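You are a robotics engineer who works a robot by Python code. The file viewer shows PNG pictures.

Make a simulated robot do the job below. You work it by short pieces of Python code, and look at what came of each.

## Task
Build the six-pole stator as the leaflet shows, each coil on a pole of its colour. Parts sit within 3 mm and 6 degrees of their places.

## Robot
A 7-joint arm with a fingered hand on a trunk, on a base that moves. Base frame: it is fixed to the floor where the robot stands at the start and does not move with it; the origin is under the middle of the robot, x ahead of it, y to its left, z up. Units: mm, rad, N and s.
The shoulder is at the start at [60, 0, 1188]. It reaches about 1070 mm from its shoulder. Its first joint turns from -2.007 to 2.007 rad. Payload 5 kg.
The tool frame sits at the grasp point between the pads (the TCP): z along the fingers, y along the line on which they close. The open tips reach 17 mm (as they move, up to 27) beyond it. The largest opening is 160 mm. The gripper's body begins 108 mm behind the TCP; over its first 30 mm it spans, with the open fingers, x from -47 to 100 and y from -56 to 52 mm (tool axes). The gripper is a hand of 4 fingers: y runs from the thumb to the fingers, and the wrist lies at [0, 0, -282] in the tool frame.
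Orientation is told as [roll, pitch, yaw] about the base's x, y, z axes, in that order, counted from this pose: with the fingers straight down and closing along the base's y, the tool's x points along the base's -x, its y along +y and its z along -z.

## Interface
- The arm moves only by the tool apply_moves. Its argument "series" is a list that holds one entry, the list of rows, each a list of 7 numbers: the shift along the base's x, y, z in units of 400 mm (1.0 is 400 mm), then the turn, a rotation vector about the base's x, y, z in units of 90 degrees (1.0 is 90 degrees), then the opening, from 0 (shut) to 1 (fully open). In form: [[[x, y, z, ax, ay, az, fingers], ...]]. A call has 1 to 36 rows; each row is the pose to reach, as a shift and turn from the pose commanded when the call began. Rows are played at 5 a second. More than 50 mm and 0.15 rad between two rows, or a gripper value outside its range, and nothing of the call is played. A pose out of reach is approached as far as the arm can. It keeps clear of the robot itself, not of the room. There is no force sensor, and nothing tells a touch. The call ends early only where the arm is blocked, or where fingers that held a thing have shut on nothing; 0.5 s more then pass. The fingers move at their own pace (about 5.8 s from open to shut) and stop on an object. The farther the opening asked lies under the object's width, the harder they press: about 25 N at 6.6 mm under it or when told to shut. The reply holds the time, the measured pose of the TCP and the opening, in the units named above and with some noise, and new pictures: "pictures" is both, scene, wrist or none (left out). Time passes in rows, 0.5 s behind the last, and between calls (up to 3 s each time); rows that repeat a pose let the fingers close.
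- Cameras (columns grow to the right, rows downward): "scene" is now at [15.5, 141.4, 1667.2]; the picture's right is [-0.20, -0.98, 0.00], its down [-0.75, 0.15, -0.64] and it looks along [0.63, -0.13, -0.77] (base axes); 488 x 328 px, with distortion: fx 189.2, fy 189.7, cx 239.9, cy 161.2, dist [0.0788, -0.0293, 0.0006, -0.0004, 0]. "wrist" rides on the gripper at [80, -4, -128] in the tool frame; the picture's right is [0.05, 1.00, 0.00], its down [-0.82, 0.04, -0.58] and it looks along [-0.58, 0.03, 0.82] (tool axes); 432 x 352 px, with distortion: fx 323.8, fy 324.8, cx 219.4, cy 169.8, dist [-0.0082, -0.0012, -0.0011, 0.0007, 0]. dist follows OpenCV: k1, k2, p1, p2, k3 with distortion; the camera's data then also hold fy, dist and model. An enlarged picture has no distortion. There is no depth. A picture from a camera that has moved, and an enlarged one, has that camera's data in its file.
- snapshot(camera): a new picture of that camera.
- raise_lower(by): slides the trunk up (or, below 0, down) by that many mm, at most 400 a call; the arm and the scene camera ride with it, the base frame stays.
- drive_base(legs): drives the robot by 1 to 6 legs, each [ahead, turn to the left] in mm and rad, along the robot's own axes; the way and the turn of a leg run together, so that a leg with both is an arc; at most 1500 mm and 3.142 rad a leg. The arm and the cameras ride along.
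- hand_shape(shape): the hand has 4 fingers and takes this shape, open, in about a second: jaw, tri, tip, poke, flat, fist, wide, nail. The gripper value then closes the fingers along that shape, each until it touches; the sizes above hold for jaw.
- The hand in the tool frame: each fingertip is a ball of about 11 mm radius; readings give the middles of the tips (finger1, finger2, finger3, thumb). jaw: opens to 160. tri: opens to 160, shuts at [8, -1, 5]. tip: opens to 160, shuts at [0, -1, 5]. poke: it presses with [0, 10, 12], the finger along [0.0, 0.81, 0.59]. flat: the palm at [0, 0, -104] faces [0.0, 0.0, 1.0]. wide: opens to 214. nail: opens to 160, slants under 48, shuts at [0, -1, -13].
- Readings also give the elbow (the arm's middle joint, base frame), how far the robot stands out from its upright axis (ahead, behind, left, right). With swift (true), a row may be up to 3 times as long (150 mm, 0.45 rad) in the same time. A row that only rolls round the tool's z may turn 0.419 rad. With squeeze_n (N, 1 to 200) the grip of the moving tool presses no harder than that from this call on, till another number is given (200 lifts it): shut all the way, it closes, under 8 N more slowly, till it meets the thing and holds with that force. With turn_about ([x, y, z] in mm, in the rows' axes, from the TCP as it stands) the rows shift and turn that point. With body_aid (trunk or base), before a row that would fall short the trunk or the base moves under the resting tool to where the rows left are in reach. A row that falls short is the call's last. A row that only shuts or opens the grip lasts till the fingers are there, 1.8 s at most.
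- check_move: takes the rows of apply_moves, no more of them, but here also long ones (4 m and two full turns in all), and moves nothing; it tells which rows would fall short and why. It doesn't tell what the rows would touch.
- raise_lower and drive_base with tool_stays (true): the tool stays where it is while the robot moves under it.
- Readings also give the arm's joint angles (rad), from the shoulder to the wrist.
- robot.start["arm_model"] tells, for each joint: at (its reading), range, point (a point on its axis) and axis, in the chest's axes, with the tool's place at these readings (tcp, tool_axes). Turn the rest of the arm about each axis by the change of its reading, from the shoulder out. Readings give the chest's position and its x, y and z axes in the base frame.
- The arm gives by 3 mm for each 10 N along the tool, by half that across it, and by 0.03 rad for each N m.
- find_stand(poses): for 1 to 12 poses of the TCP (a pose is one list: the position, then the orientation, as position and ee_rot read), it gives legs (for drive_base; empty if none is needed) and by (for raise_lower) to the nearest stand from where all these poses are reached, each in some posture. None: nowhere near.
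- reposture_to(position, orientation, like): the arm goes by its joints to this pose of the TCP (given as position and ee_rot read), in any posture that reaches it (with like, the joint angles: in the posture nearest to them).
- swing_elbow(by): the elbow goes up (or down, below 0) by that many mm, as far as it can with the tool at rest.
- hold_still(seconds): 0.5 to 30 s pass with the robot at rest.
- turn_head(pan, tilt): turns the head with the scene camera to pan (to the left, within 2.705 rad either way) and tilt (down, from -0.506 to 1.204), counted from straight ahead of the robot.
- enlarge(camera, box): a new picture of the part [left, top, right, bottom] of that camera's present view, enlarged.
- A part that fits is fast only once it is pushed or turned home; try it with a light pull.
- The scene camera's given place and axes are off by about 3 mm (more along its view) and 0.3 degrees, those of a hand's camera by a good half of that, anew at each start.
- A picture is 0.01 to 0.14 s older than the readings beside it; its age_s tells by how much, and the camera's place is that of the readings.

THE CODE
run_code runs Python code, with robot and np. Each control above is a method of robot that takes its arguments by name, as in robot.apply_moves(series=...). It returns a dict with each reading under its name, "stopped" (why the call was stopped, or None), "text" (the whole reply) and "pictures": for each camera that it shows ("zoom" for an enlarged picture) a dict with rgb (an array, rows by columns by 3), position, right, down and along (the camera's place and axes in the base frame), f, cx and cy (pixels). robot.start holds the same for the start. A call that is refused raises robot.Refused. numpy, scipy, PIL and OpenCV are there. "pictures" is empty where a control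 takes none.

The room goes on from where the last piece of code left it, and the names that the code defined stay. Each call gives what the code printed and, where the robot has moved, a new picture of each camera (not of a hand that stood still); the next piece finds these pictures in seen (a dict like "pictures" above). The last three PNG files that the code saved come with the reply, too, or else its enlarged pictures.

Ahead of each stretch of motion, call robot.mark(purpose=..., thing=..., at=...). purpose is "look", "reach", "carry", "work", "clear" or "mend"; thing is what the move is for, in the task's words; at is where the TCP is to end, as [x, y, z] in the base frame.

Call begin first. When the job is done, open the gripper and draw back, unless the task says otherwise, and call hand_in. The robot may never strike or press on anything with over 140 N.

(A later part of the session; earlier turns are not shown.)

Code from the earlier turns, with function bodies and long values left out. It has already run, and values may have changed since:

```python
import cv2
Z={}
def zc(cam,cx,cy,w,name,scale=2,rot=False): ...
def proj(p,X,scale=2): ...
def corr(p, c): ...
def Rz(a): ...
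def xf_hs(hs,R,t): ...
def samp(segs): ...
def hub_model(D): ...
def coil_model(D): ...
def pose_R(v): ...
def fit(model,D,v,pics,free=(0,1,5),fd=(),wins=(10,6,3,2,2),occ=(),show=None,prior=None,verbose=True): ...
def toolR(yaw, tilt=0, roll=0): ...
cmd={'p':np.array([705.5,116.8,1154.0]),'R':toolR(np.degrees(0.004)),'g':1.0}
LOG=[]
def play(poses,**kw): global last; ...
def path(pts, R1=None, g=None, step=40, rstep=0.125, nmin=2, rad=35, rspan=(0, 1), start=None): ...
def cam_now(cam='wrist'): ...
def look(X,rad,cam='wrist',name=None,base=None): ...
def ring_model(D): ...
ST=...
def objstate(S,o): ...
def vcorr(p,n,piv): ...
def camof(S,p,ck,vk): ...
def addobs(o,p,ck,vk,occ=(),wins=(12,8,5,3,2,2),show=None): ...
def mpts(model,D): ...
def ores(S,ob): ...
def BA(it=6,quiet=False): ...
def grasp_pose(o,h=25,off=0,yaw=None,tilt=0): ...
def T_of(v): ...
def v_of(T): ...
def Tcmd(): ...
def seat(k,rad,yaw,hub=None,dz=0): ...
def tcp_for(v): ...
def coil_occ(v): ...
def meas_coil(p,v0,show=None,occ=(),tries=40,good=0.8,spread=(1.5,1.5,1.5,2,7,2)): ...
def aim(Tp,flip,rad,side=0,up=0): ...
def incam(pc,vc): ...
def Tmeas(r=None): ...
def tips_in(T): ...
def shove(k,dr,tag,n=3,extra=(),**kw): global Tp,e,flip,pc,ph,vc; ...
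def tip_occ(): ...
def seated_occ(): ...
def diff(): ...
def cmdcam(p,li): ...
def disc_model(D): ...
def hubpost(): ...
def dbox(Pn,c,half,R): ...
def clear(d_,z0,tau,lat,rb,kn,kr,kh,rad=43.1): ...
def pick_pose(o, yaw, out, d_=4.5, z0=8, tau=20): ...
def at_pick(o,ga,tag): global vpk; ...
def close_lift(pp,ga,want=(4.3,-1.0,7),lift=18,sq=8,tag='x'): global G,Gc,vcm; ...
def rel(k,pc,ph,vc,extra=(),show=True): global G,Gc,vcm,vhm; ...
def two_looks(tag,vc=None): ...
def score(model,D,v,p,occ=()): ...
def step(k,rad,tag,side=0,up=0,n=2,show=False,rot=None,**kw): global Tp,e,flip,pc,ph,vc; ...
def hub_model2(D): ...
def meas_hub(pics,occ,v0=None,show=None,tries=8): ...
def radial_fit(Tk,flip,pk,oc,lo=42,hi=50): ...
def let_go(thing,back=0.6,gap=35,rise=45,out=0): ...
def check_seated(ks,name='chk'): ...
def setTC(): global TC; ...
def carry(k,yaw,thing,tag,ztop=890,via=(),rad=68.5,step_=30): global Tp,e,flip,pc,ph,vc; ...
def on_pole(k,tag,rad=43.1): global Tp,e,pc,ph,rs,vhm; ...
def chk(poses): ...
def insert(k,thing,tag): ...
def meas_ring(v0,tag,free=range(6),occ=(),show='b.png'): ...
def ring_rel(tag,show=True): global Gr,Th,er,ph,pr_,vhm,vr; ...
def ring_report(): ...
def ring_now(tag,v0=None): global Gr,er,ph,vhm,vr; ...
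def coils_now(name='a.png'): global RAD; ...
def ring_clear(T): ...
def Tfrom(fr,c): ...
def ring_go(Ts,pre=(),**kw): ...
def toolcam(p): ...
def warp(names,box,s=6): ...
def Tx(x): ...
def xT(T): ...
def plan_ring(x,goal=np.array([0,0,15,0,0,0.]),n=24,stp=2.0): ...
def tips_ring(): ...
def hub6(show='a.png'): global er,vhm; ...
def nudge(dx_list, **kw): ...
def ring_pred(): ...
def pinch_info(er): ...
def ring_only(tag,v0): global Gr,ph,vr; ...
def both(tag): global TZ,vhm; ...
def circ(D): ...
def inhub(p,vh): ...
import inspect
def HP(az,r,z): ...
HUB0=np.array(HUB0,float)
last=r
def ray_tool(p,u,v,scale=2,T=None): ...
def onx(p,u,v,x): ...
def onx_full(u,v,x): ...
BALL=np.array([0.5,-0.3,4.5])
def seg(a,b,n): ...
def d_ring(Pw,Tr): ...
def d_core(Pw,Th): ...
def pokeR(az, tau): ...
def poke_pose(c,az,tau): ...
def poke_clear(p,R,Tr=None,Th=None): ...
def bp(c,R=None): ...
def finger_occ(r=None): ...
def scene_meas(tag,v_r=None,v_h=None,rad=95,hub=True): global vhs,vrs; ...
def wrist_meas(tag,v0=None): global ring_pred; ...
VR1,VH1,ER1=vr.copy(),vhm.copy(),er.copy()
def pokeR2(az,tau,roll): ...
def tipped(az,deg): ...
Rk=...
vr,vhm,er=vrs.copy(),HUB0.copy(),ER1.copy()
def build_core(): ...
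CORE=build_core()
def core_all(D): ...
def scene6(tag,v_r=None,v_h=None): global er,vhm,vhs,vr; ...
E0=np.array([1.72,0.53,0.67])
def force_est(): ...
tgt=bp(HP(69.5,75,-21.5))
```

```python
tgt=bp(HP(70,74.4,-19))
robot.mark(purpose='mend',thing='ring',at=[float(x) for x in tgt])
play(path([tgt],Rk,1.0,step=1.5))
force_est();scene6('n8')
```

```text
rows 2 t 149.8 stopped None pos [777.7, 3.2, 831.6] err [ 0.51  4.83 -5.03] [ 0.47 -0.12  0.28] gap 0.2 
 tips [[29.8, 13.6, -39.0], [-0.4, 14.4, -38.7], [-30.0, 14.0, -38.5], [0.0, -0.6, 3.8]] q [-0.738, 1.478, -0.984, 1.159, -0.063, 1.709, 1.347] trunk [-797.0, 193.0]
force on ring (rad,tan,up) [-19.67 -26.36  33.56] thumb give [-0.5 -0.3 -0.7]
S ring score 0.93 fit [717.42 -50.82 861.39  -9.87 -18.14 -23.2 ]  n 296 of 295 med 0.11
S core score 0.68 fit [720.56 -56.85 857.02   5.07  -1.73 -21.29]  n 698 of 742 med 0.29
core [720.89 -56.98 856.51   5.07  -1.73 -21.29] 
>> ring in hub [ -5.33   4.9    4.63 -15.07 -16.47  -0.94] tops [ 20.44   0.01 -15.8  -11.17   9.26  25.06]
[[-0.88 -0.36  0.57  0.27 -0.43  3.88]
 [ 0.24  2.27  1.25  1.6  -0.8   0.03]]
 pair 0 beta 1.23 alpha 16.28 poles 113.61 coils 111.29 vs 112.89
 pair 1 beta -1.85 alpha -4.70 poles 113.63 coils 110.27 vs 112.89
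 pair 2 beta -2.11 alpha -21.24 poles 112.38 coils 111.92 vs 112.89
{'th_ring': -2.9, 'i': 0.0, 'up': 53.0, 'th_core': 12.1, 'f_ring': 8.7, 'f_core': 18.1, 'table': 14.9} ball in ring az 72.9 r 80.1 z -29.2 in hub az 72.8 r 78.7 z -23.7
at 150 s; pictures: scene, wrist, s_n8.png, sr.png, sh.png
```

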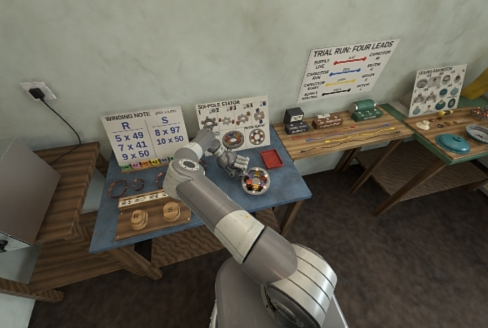

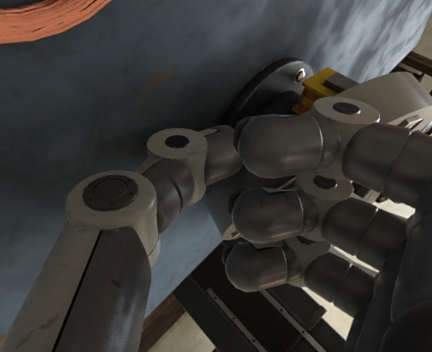

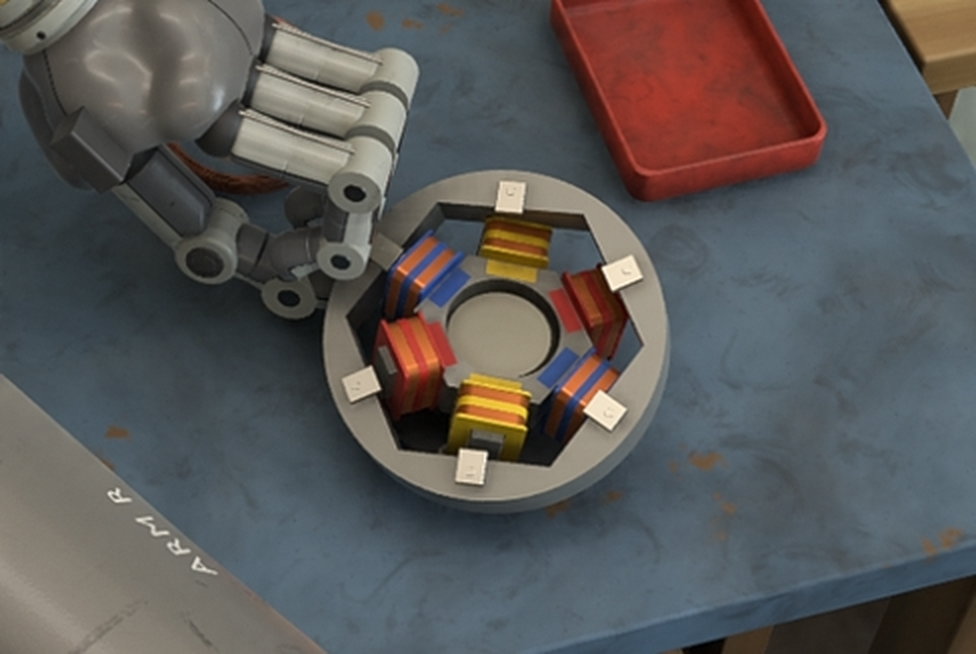

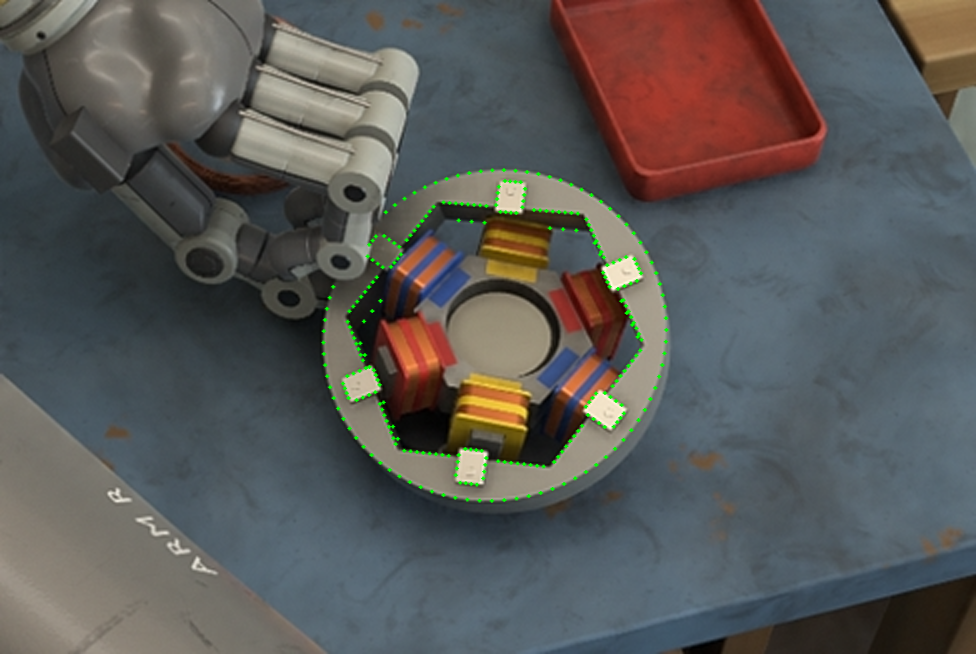

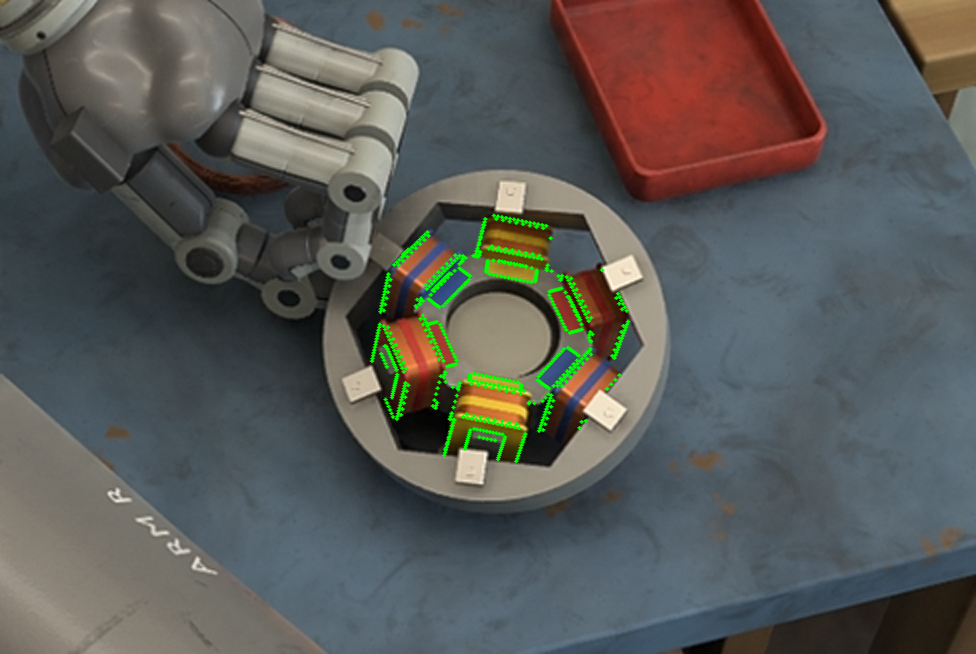

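```python
p=zc('wrist',215,150,150,'th2',scale=2)
q=look([800,110,900],260,cam='scene',name='sc2')
def track(a,b,box):
    A=cv2.cvtColor(Z[a]['rgb'],cv2.COLOR_RGB2GRAY).astype(np.float32);B=cv2.cvtColor(Z[b]['rgb'],cv2.COLOR_RGB2GRAY).astype(np.float32)
    A=cv2.resize(A,None,fx=6,fy=6,interpolation=cv2.INTER_CUBIC);B=cv2.resize(B,None,fx=6,fy=6,interpolation=cv2.INTER_CUBIC)
    x0,y0,x1,y1=[int(v*3) for v in box];m=cv2.matchTemplate(B,A[y0:y1,x0:x1],cv2.TM_CCOEFF_NORMED);_,s,_,l=cv2.minMaxLoc(m)
    return np.array([l[0]-x0,l[1]-y0])/3,round(s,2)
P5=np.array([787.1,2.7,819.7]);off=Rk@[-42,68,-55]
for t,Lg in zip(('n6','n7','n8'),LOG[-3:]):
    print(t,track('s_n5','s_'+t,(315,160,385,225)),'by reading',proj('s_'+t,Lg[0]+Lg[2]+off)-proj('s_n5',P5+off),'by aim',proj('s_'+t,Lg[0]+E0+off)-proj('s_n5',P5+off))
print([ (j['at'],j['range']) for j in robot.start['arm_model']['joints']] if 'joints' in robot.start['arm_model'] else robot.start['arm_model'])
```

```text
n6 (array([12.,  5.]), 0.99) by reading [[11.86  9.65]] by aim [[20.13  1.42]]
n7 (array([ 6., -3.]), 0.99) by reading [[ 7.   -1.03]] by aim [[ 13.39 -10.35]]
n8 (array([ 5.67, -3.  ]), 0.99) by reading [[ 4.45 -0.06]] by aim [[ 14.35 -12.5 ]]
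{'at': [-0.05742, 0.19268, 0.2049, 1.80327, -0.42638, 1.35822, -1.67831], 'range': [[-1.95477, 1.95477], [-0.31416, 2.70526], [-2.56563, 2.56563], [0.03491, 2.56563], [-2.86234, 2.86234], [-2.86234, 2.86234], [-3.00197, 3.00197]], 'point': [[60.0, -0.1, -99.9], [59.9, -0.1, 0.1], [82.1, 1.1, 114.0], [171.3, 14.3, 372.4], [297.8, 48.4, 357.1], [532.6, 114.9, 247.9], [532.6, 114.9, 177.9]], 'axis': [[0.0, 0.0001, -1.0], [-0.0574, 0.9983, 0.0001], [0.1911, 0.0109, 0.9815], [-0.2556, 0.966, 0.039], [0.8782, 0.2488, -0.4084], [0.093, 0.8609, -0.5001], [0.0, 0.0, -1.0]], 'slides': [False, False, False, False, False, False, False], 'tcp': [532.6, 114.9, -33.8], 'tool_axes': [[-1.0, 0.0001, 0.0], [0.0001, 1.0, 0.0], [0.0, 0.0, -1.0]]}
at 150 s; pictures: th2.png, sc2.png
```

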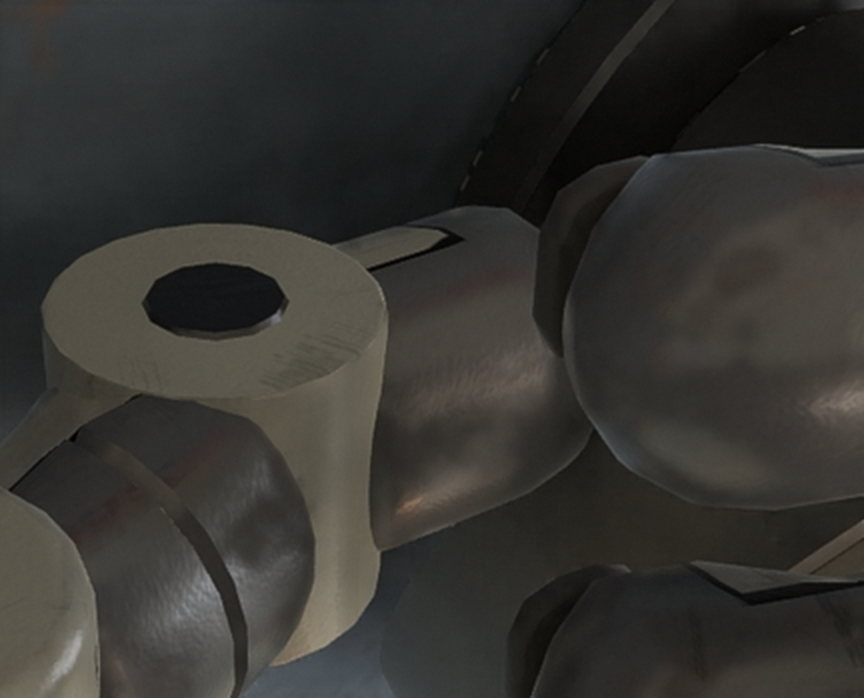

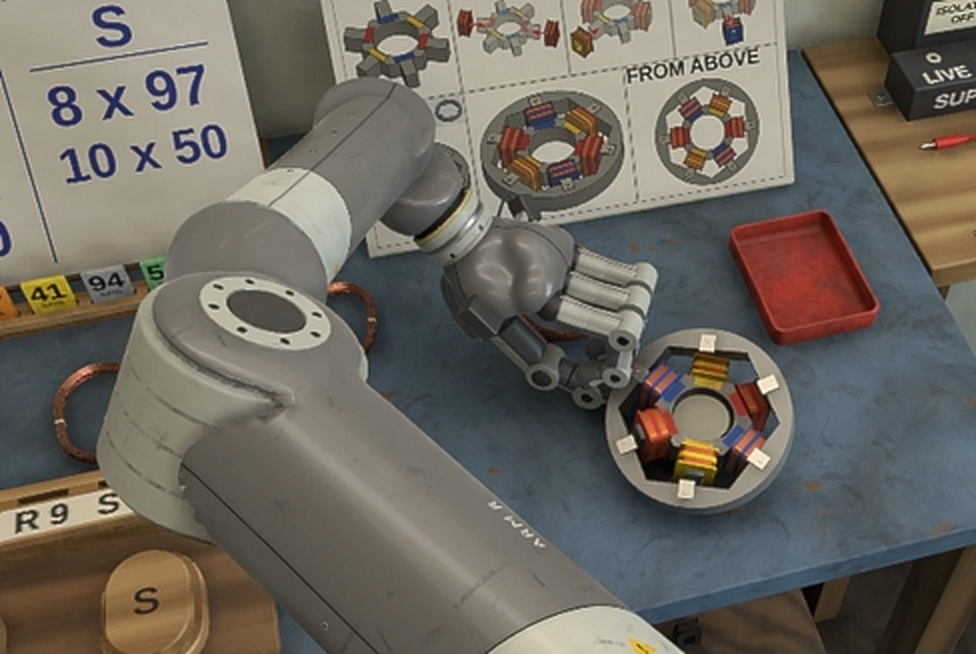

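```python
W8=cam_now()
tgt=bp(HP(70.5,74.4,-16))
robot.mark(purpose='mend',thing='ring',at=[float(x) for x in tgt])
play(path([tgt],Rk,1.0,step=1.5))
force_est();scene6('n9')
print(track('s_n8','s_n9',(315,160,385,225)))
```

```text
rows 3 t 150.8 stopped None pos [777.1, -2.0, 838.4] err [ 0.36 -0.84 -1.23] [ 0.11 -0.08  0.16] gap 0.2 
 tips [[29.8, 13.6, -39.0], [0.1, 14.6, -40.2], [-30.0, 14.0, -38.5], [0.2, 3.9, 2.4]] q [-0.74, 1.468, -0.99, 1.171, -0.072, 1.71, 1.34] trunk [-797.0, 193.0]
force on ring (rad,tan,up) [ 6.62 -0.9   6.43] thumb give [-0.3  4.2 -2.1]
S ring score 0.99 fit [718.09 -53.4  865.95  -0.22 -12.15 -25.  ]  n 290 of 284 med 0.11
S core score 0.64 fit [721.78 -55.93 853.65   0.9   -0.56 -20.07]  n 705 of 760 med 0.27
core [721.76 -55.92 853.68   0.9   -0.56 -20.07] 
>> ring in hub [ -4.18   1.3   12.29  -1.17 -11.67  -4.82] tops [23.7  17.01  5.6   0.88  7.57 18.98]
[[ 1.72  0.11  0.08 -1.08 -0.58 -0.8 ]
 [ 1.1   2.35  3.32  1.91 -0.81  1.21]]
 pair 0 beta -4.60 alpha 11.67 poles 114.57 coils 111.80 vs 112.89
 pair 1 beta -4.35 alpha 4.80 poles 113.96 coils 111.37 vs 112.89
 pair 2 beta -5.35 alpha -6.82 poles 114.37 coils 110.32 vs 112.89
{'th_ring': 1.8, 'i': 1.0, 'up': 74.0, 'th_core': 5.6, 'f_ring': 4.5, 'f_core': 22.8, 'table': 21.8} ball in ring az 68.9 r 72.0 z -32.5 in hub az 69.0 r 72.9 z -12.8
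(array([  8.33, -10.67]), 0.99)
at 151 s; pictures: scene, wrist, s_n9.png, sr.png, sh.png
```

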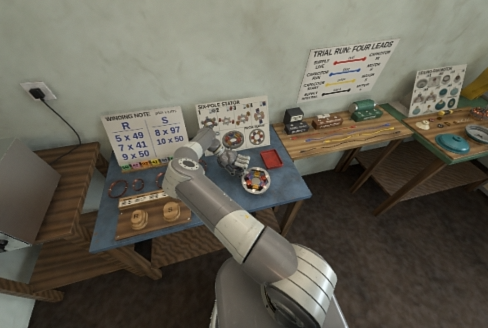

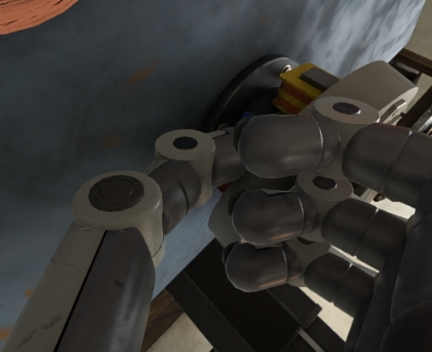

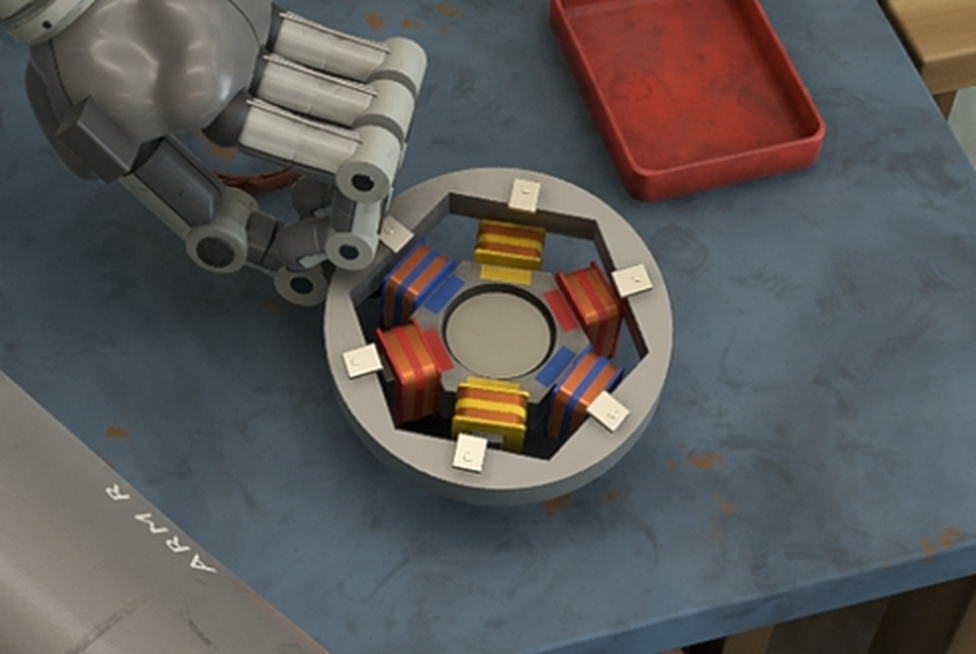

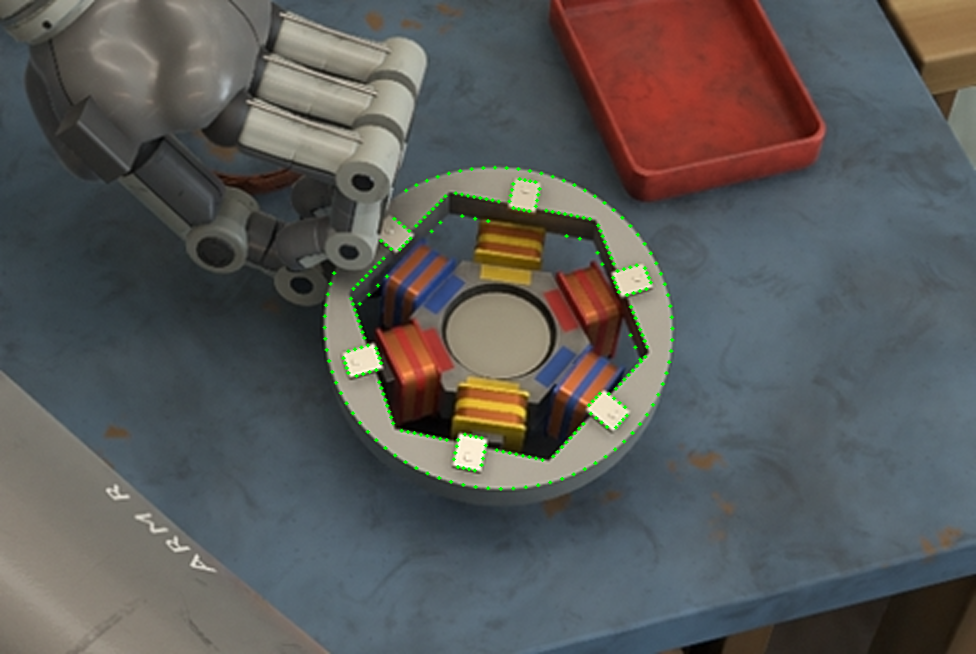

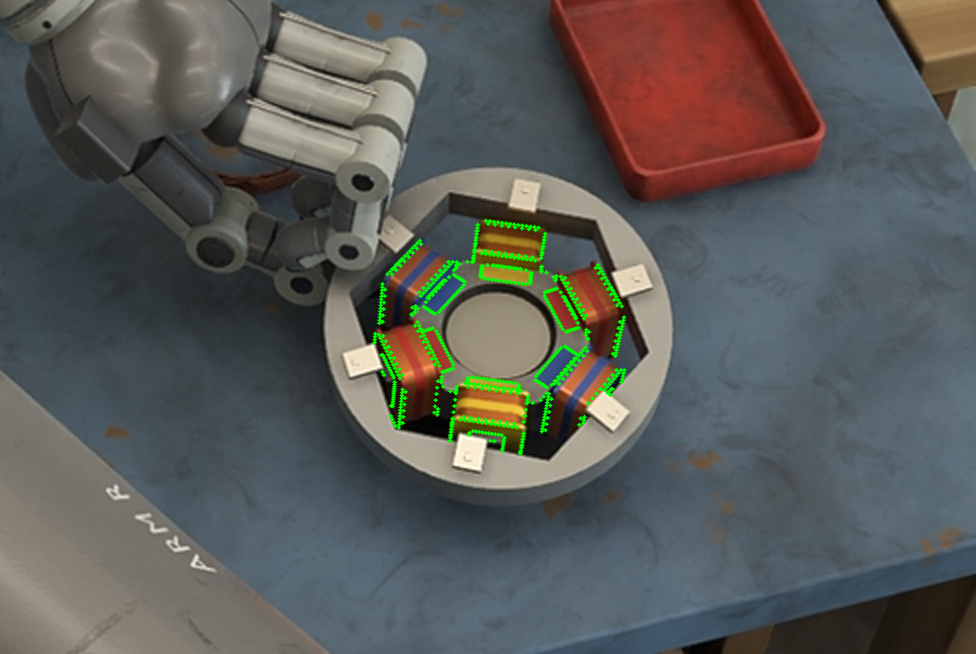

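```python
tgt=bp(HP(73,77,-27))
robot.mark(purpose='mend',thing='ring',at=[float(x) for x in tgt])
play(path([tgt],Rk,1.0,step=2.5))
force_est();scene6('n10')
```

```text
rows 7 t 152.6 stopped None pos [775.3, 3.4, 828.0] err [-0.92  0.39 -0.63] [ 0.06 -0.19  0.16] gap 0.2 
 tips [[29.8, 13.6, -39.0], [0.0, 15.0, -39.4], [-30.0, 14.0, -38.5], [0.2, -0.1, 4.8]] q [-0.742, 1.485, -0.981, 1.157, -0.065, 1.709, 1.356] trunk [-797.0, 193.0]
force on ring (rad,tan,up) [  7.74 -13.04   3.89] thumb give [-0.3  0.2  0.3]
S ring score 0.99 fit [719.56 -52.03 862.85  -5.5  -10.31 -24.55]  n 287 of 282 med 0.09
S core score 0.62 fit [721.48 -55.35 854.08  -0.19   0.16 -19.68]  n 703 of 742 med 0.3
core [721.88 -55.5  853.46  -0.19   0.16 -19.68] 
>> ring in hub [ -3.38   2.45   9.39  -5.3  -10.46  -4.89] tops [19.61 10.02 -0.2  -0.83  8.76 18.99]
[[-0.55  0.3  -0.53 -0.78 -0.19 -0.89]
 [ 0.99  1.84  2.46  1.81 -0.38  0.62]]
 pair 0 beta -4.32 alpha 10.44 poles 114.56 coils 111.32 vs 112.89
 pair 1 beta -4.82 alpha 0.64 poles 112.84 coils 109.16 vs 112.89
 pair 2 beta -5.36 alpha -9.80 poles 114.61 coils 111.49 vs 112.89
{'th_ring': 1.5, 'i': 0.0, 'up': 75.0, 'th_core': 9.0, 'f_ring': 4.8, 'f_core': 18.5, 'table': 11.4} ball in ring az 74.4 r 76.7 z -35.7 in hub az 73.8 r 76.2 z -27.7
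at 153 s; pictures: scene, wrist, s_n10.png, sr.png, sh.png
```

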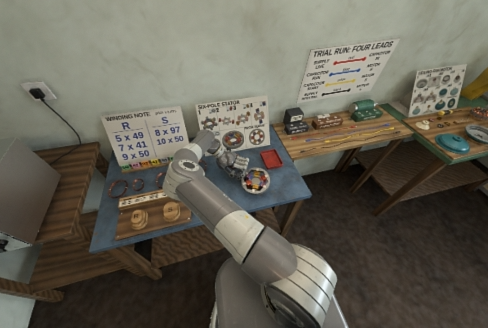

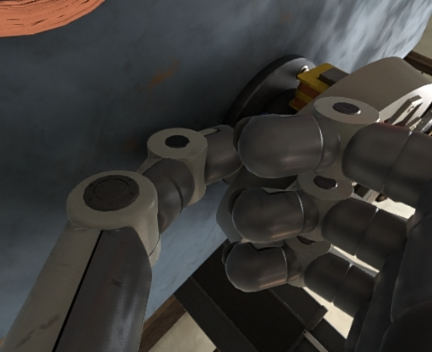

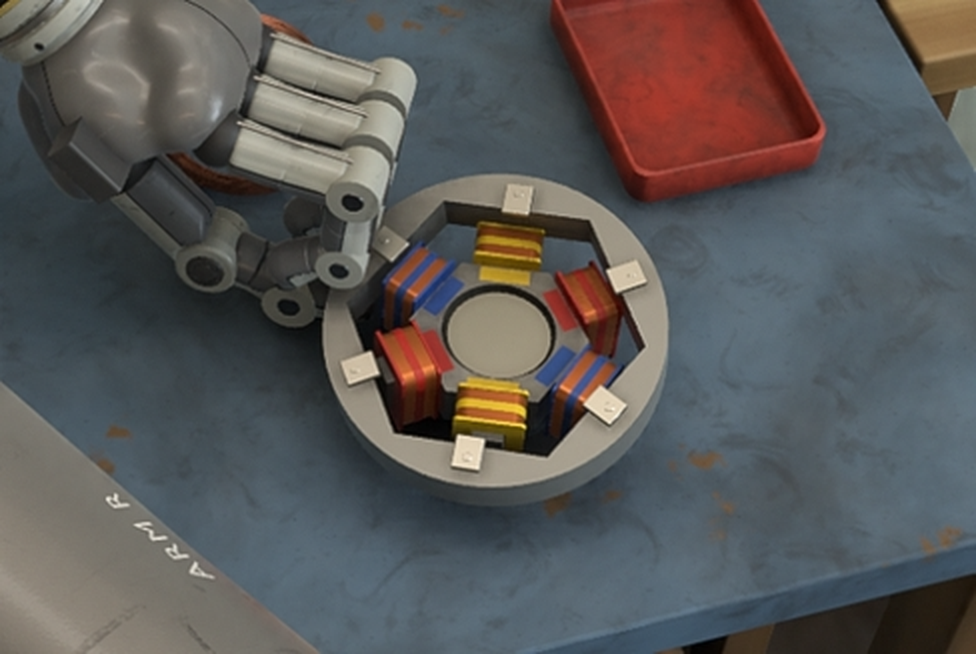

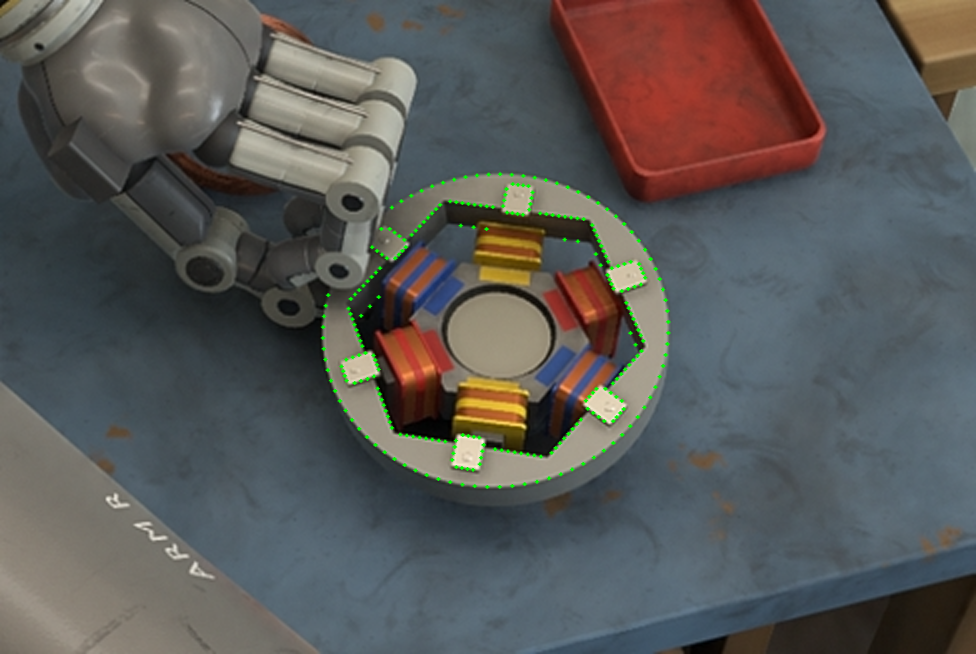

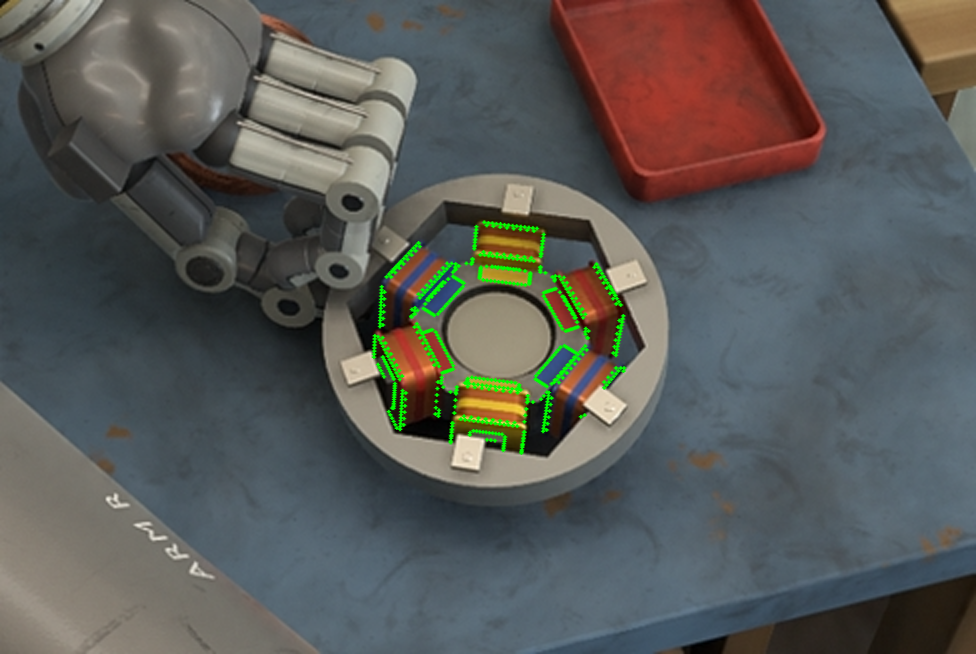

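```python
print(list(Z)[:40])
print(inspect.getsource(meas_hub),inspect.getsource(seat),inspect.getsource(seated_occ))
for k in list(Z)[:40]:
    p=Z[k]
    if p.get('dist') is not None: continue
    cam='cs' if p['position'][2]>1400 else 'cw';q=corr(p,ST[cam]);u=proj(q,HUB0[:3],1)[0];H_,W_=p['rgb'].shape[:2];dist=(HUB0[:3]-q['position'])@q['along']
    if not(0.15*W_<u[0]<0.85*W_ and 0.15*H_<u[1]<0.85*H_) or dist<0 or q['f']/dist<0.9: continue
    try:
        v=fit(hub_model,ST['HD'],np.array([722,-55.6,852.2,0,0,-26.4]),[q],free=(0,1,5),wins=(12,8,5,3,2),verbose=False);print(k,v,round(score(hub_model,ST['HD'],v,q,[]),2))
    except Exception as e: print(k,e)
```

```text
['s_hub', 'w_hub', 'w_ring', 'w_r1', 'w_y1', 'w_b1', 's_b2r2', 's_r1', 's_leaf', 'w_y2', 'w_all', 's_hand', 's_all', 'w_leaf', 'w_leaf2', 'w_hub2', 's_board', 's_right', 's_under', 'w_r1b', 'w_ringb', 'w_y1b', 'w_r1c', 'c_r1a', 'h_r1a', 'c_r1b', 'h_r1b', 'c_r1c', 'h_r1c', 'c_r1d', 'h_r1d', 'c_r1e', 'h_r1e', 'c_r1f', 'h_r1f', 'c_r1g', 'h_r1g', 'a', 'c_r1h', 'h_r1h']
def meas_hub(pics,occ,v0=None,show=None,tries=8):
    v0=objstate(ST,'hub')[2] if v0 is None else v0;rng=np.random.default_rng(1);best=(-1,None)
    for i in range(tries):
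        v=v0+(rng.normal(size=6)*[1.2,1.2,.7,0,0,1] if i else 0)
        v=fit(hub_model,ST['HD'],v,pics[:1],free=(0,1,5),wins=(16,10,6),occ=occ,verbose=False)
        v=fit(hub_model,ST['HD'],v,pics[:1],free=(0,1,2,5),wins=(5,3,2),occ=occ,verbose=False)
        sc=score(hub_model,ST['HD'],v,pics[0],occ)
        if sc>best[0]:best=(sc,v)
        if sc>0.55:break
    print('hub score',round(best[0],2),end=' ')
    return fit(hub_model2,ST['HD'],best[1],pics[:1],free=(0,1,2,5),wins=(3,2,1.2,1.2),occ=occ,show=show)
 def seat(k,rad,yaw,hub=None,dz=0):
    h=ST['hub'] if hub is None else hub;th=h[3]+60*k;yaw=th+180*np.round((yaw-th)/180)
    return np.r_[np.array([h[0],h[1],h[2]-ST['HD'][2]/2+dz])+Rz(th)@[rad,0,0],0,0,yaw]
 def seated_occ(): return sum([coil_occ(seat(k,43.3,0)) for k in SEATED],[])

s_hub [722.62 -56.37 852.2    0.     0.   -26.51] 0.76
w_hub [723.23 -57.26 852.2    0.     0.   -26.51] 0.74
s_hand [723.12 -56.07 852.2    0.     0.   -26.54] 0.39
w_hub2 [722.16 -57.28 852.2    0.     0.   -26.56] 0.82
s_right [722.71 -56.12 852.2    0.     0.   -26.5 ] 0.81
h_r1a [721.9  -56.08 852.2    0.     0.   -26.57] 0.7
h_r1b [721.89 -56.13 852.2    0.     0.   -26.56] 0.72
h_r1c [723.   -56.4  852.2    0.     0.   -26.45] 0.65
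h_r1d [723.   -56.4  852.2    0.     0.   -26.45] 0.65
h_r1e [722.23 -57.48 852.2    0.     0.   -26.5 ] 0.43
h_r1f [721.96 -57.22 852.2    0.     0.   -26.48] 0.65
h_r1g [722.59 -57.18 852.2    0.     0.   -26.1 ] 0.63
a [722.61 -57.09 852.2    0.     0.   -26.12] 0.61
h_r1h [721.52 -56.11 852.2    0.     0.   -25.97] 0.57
at 153 s; pictures: none, as the robot has not moved
```

```python
R4=pokeR(130,25);vhm[:5]=HUB0[:5]
c0=cmd['p']+cmd['R']@BALL
rows=path([HP(82,100,-22),HP(100,90,42),HP(246.8,38,44),HP(246.8,42.3,24)],R4,1.0,step=28,rstep=0.14,rad=20,rspan=(0.2,0.95),start=(c0,cmd['R'],1.0))
rows=[(bp(c,R),R,g) for c,R,g in rows]
cl=[poke_clear(r_[0],r_[1]) for r_ in rows]
for c_ in cl: print({k:float(v) for k,v in c_.items()})
if min(min(c_['th_ring'],c_['f_ring'],c_['th_core'],c_['f_core']) for c_ in cl)>0.5 and chk([(r_[0],r_[1]) for r_ in rows]):
    robot.mark(purpose='mend',thing='blue coil',at=[float(x) for x in rows[-1][0]])
    play(rows);Rk=R4
    scene6('n11')
```

```text
{'th_ring': 1.7, 'i': 0.0, 'up': 53.0, 'th_core': 14.1, 'f_ring': 10.0, 'f_core': 25.6, 'table': 13.3}
{'th_ring': 6.6, 'i': 0.0, 'up': 18.0, 'th_core': 24.3, 'f_ring': 19.7, 'f_core': 36.4, 'table': 17.5}
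{'th_ring': 9.5, 'i': 0.0, 'up': 4.0, 'th_core': 29.9, 'f_ring': 34.1, 'f_core': 47.2, 'table': 31.8}
{'th_ring': 7.0, 'i': 0.0, 'up': -26.0, 'th_core': 28.1, 'f_ring': 45.8, 'f_core': 59.2, 'table': 51.9}
{'th_ring': 21.5, 'i': 0.0, 'up': -68.0, 'th_core': 33.2, 'f_ring': 61.4, 'f_core': 73.1, 'table': 74.0}
{'th_ring': 26.5, 'i': 0.0, 'up': -83.0, 'th_core': 24.0, 'f_ring': 59.9, 'f_core': 67.6, 'table': 81.4}
{'th_ring': 30.0, 'i': 1.0, 'up': -68.0, 'th_core': 22.4, 'f_ring': 58.3, 'f_core': 62.8, 'table': 81.9}
{'th_ring': 40.1, 'i': 7.0, 'up': -66.0, 'th_core': 26.7, 'f_ring': 61.0, 'f_core': 64.5, 'table': 82.3}
{'th_ring': 34.1, 'i': 0.0, 'up': -40.0, 'th_core': 27.3, 'f_ring': 64.0, 'f_core': 68.8, 'table': 82.6}
{'th_ring': 20.5, 'i': 0.0, 'up': -54.0, 'th_core': 20.2, 'f_ring': 58.9, 'f_core': 65.5, 'table': 79.6}
{'th_ring': 8.6, 'i': 0.0, 'up': -53.0, 'th_core': 10.2, 'f_ring': 48.2, 'f_core': 55.9, 'table': 69.7}
{'th_ring': 2.7, 'i': 0.0, 'up': -41.0, 'th_core': 3.5, 'f_ring': 41.8, 'f_core': 49.6, 'table': 63.0}
every row is in reach
fingertips at the last pose, as now bent (base frame): [[717.0, -71.0, 922.0], [688.0, -79.0, 922.0], [659.0, -85.0, 922.0], [689.0, -84.0, 876.0]]
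rows 12 t 155.5 stopped None pos [688.8, -81.1, 879.4] err [-0.12  0.45 -1.01] [-0.07 -0.13  0.13] gap 0.2 
 tips [[29.8, 13.6, -39.0], [0.0, 15.0, -39.4], [-30.0, 14.0, -38.5], [-0.6, 0.2, 3.7]] q [-0.838, 0.841, -0.876, 2.176, 0.415, 0.412, 0.915] trunk [-797.0, 193.0]
S ring score 0.6 fit [719.16 -51.66 862.53  -5.78 -10.7  -24.39]  n 171 of 221 med 0.13
S core score 0.33 fit [716.53 -53.87 862.41   0.17  -0.6  -19.72]  n 253 of 472 med 0.31
core [720.21 -55.22 856.69   0.17  -0.6  -19.72] 
>> ring in hub [ -2.12   3.01   5.86  -6.01 -10.11  -4.62] tops [15.74  5.72 -4.17 -4.03  6.   15.88]
[[-0.09  1.34 -0.18 -1.31 -1.05 -1.15]
 [ 1.58  1.8   2.22  0.85 -2.77  0.16]]
 pair 0 beta -4.02 alpha 10.09 poles 114.53 coils 111.09 vs 112.89
 pair 1 beta -4.63 alpha -0.14 poles 112.65 coils 108.77 vs 112.89
 pair 2 beta -5.05 alpha -10.24 poles 114.61 coils 111.53 vs 112.89
{'th_ring': 2.4, 'i': 0.0, 'up': -39.0, 'th_core': -1.6, 'f_ring': 40.8, 'f_core': 44.4, 'table': 62.0} ball in ring az -106.4 r 44.2 z 11.9 in hub az -114.3 r 43.1 z 23.9
at 155 s; pictures: scene, wrist, s_n11.png, sr.png, sh.png
```

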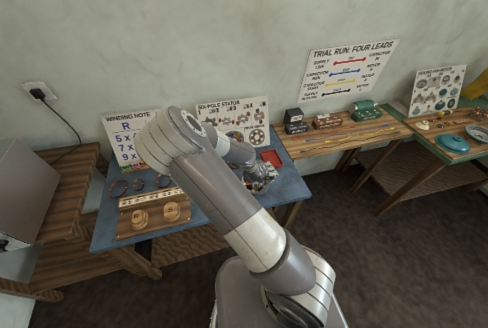

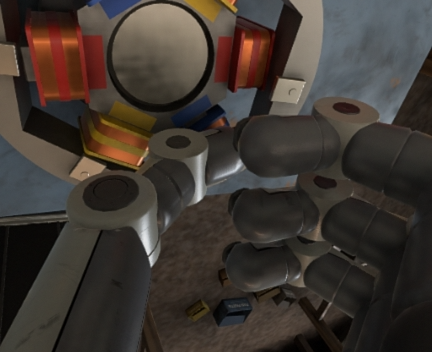

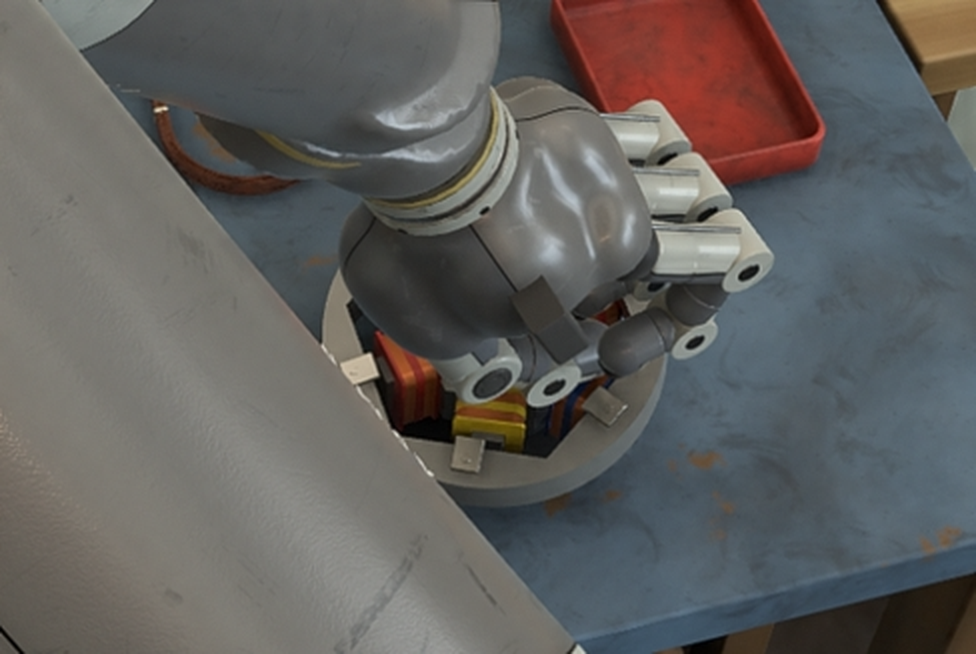

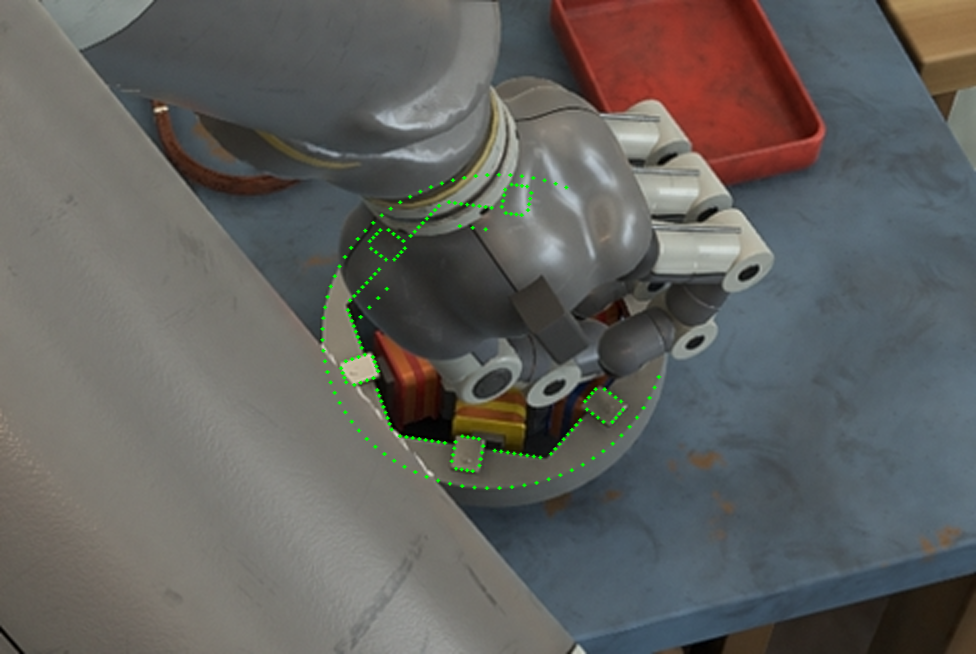

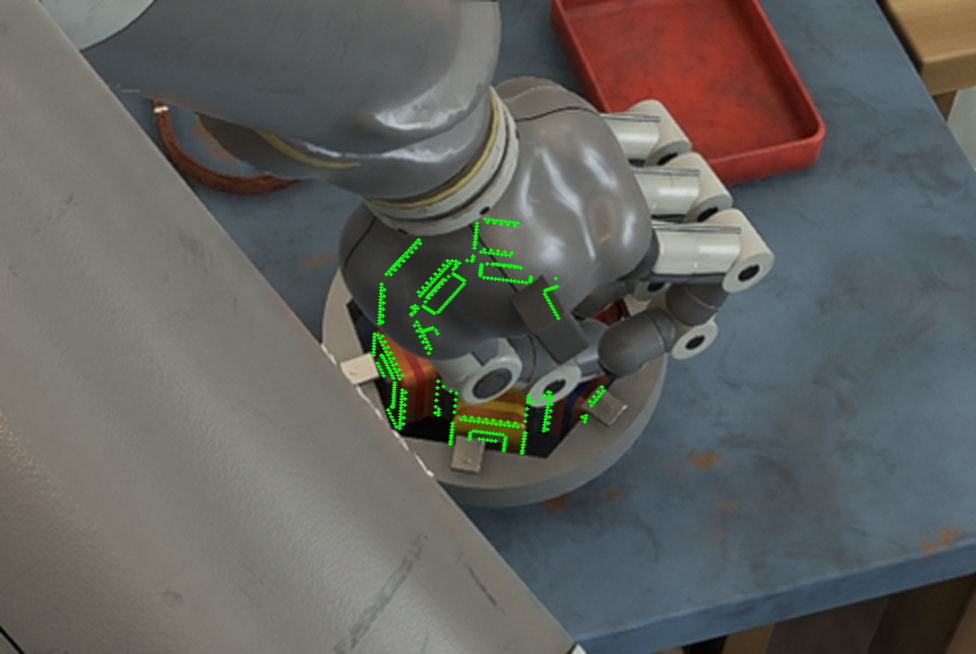

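```python
vhm=np.r_[HUB0[:5],-19.7];ST['hub'][3]=-19.7;vr=np.array([719.56,-52.03,862.85,-5.5,-10.31,-24.55]);er=v_of(np.linalg.inv(T_of(vhm))@T_of(vr))
wrist_meas('n12');coils_now('c.png')
print('ball',Rz(-240)@tips_in(T_of(vhm))[3]);T=Tmeas();print(poke_clear(T[:3,3],T[:3,:3]))
```

```text
ring score 0.85 fit [716.11 -50.58 862.42  -5.77 -11.08 -24.39]  n 95 of 222 med 0.13
hub score 0.92 fit [719.4  -54.73 852.15  -0.07  -0.24 -19.56]  n 168 of 208 med 0.09
>> ring in hub [ -4.44   2.79  10.29  -5.72 -10.83  -4.82] tops [20.87 10.74  0.16 -0.29  9.84 20.42]
[[-0.99 -0.04 -0.26 -0.16  0.2  -1.17]
 [ 0.3   2.05  2.93  2.69  0.82  0.21]]
tips in ring [24.2  28.77 29.6  -8.28]
0 radial 47.10 score 0.87
1 radial 42.65 score 0.45
2 radial 43.10 score 0.68
3 radial 43.10 score 0.69
4 radial 45.60 score 0.23
5 radial 43.05 score 0.66
ball [41.68  1.62 24.02]
{'th_ring': np.float64(4.7), 'i': 0, 'up': -34, 'th_core': np.float64(2.6), 'f_ring': np.float64(40.0), 'f_core': np.float64(48.3), 'table': np.float64(62.0)}
at 155 s; pictures: b.png, a.png, c.png
```

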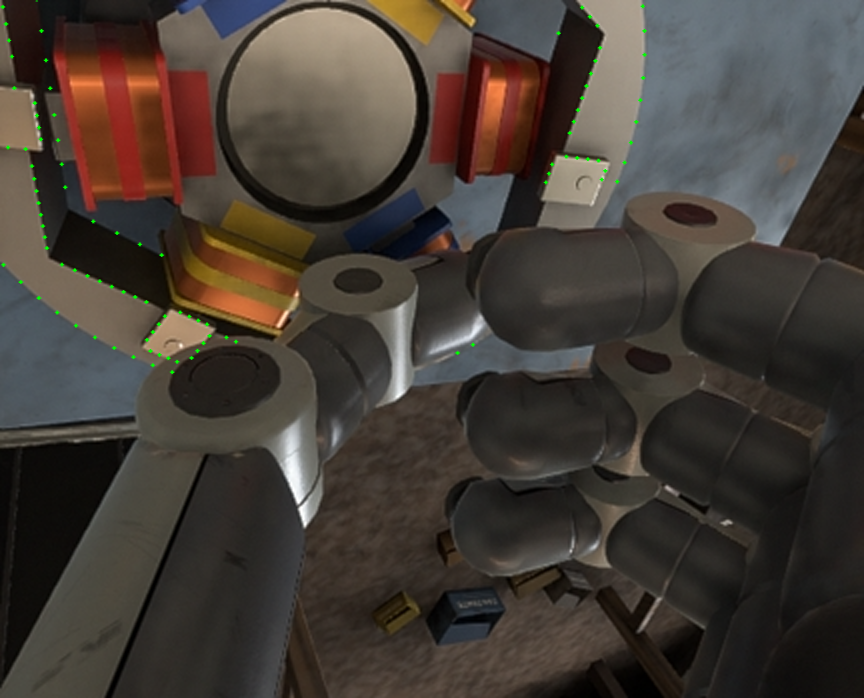

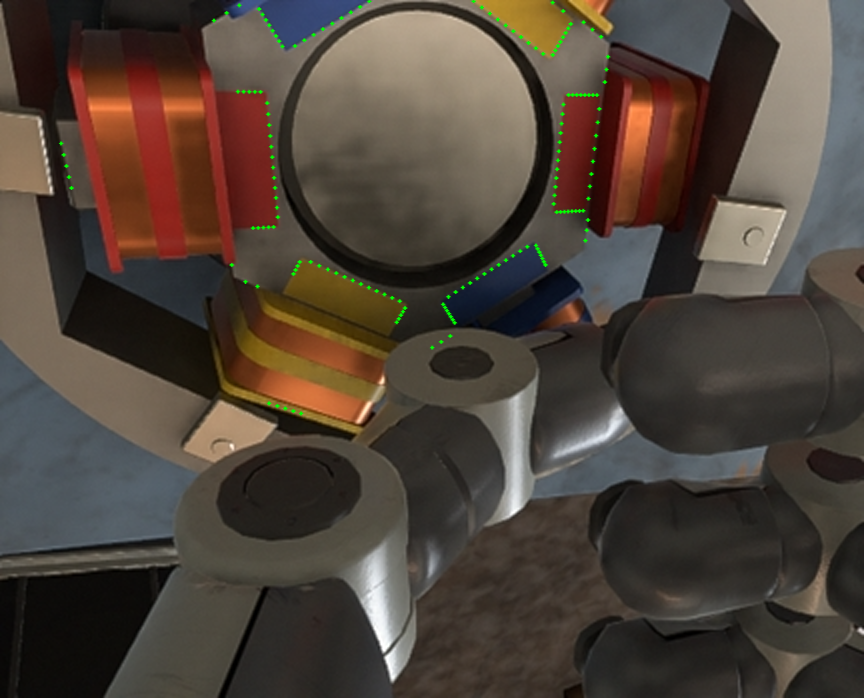

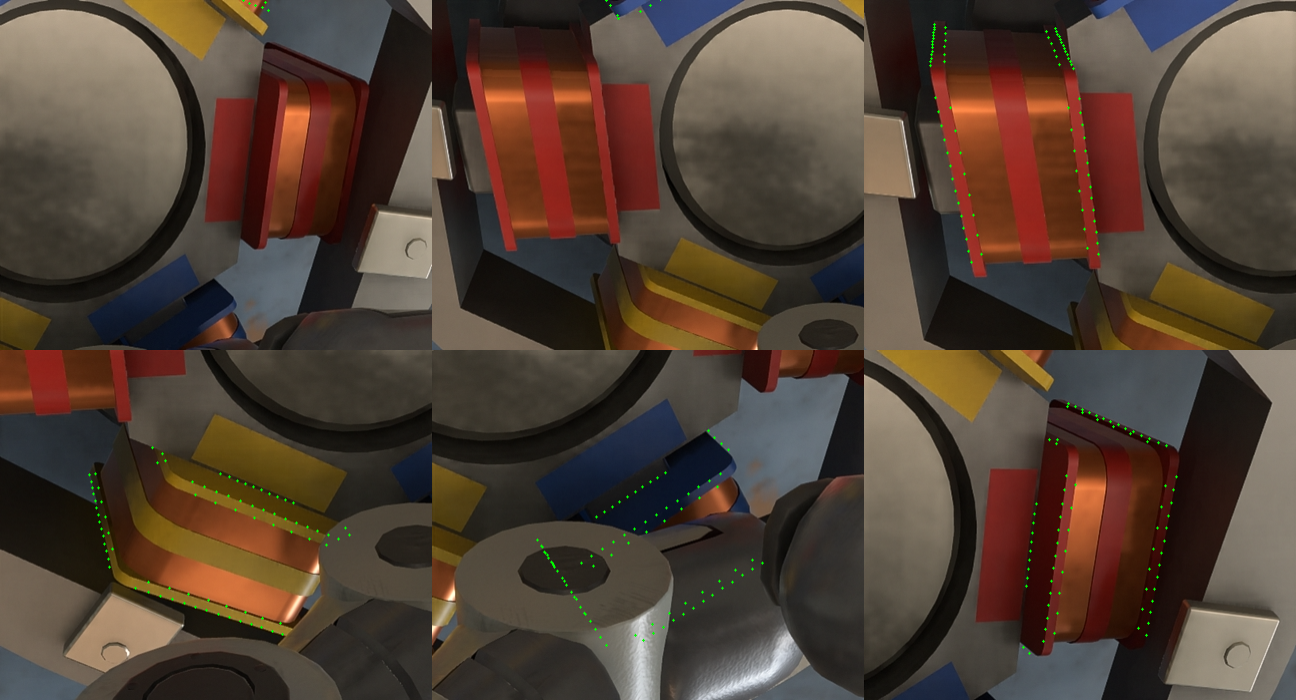

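```python
RAD.update({0:43.05,1:43.35});A4=Rz(-19.6+240)
a=cmd['p']+A4@[2.3,-1.6,-3.5];b_=cmd['p']+A4@[2.3,-1.6,-7.3];tgt=cmd['p']+A4@[-3.2,-1.6,-7.5]
robot.mark(purpose='mend',thing='blue coil',at=[float(x) for x in tgt])
play(path([a,b_,tgt],Rk,1.0,step=3,rad=1))
wrist_meas('n13');coils_now('c.png');RAD.update({0:43.05,1:43.35})
print('ball',Rz(-240)@tips_in(T_of(vhm))[3])
```

```text
rows 7 t 157.2 stopped None pos [690.9, -79.4, 874.4] err [ 0.58 -1.14  1.49] [-0.07 -0.13  0.13] gap 0.2 
 tips [[29.8, 13.6, -39.0], [0.0, 15.0, -39.4], [-30.0, 14.0, -38.5], [0.0, 1.3, 2.3]] q [-0.834, 0.857, -0.864, 2.168, 0.424, 0.407, 0.922] trunk [-797.0, 193.0]
ring score 0.82 fit [718.6  -51.22 860.98  -6.06 -11.95 -24.38]  n 95 of 218 med 0.11
hub score 0.87 fit [722.14 -55.59 851.25  -0.1   -0.29 -19.68]  n 180 of 209 med 0.06
>> ring in hub [ -4.76   2.9    9.77  -5.98 -11.65  -4.69] tops [21.14 10.4  -0.97 -1.6   9.14 20.5 ]
[[-0.95 -0.06 -0.23 -0.08  0.18 -1.17]
 [ 0.07  1.71  2.82  2.51  0.07  0.02]]
tips in ring [ 17.96  22.71  23.89 -12.53]
0 radial 43.25 score 0.70
1 radial 47.35 score 0.90
2 radial 43.10 score 0.76
3 radial 43.10 score 0.51
4 radial 46.30 score 0.23
5 radial 43.10 score 0.62
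ball [40.16 -0.02 21.66]
at 157 s; pictures: scene, wrist, b.png, a.png, c.png
```

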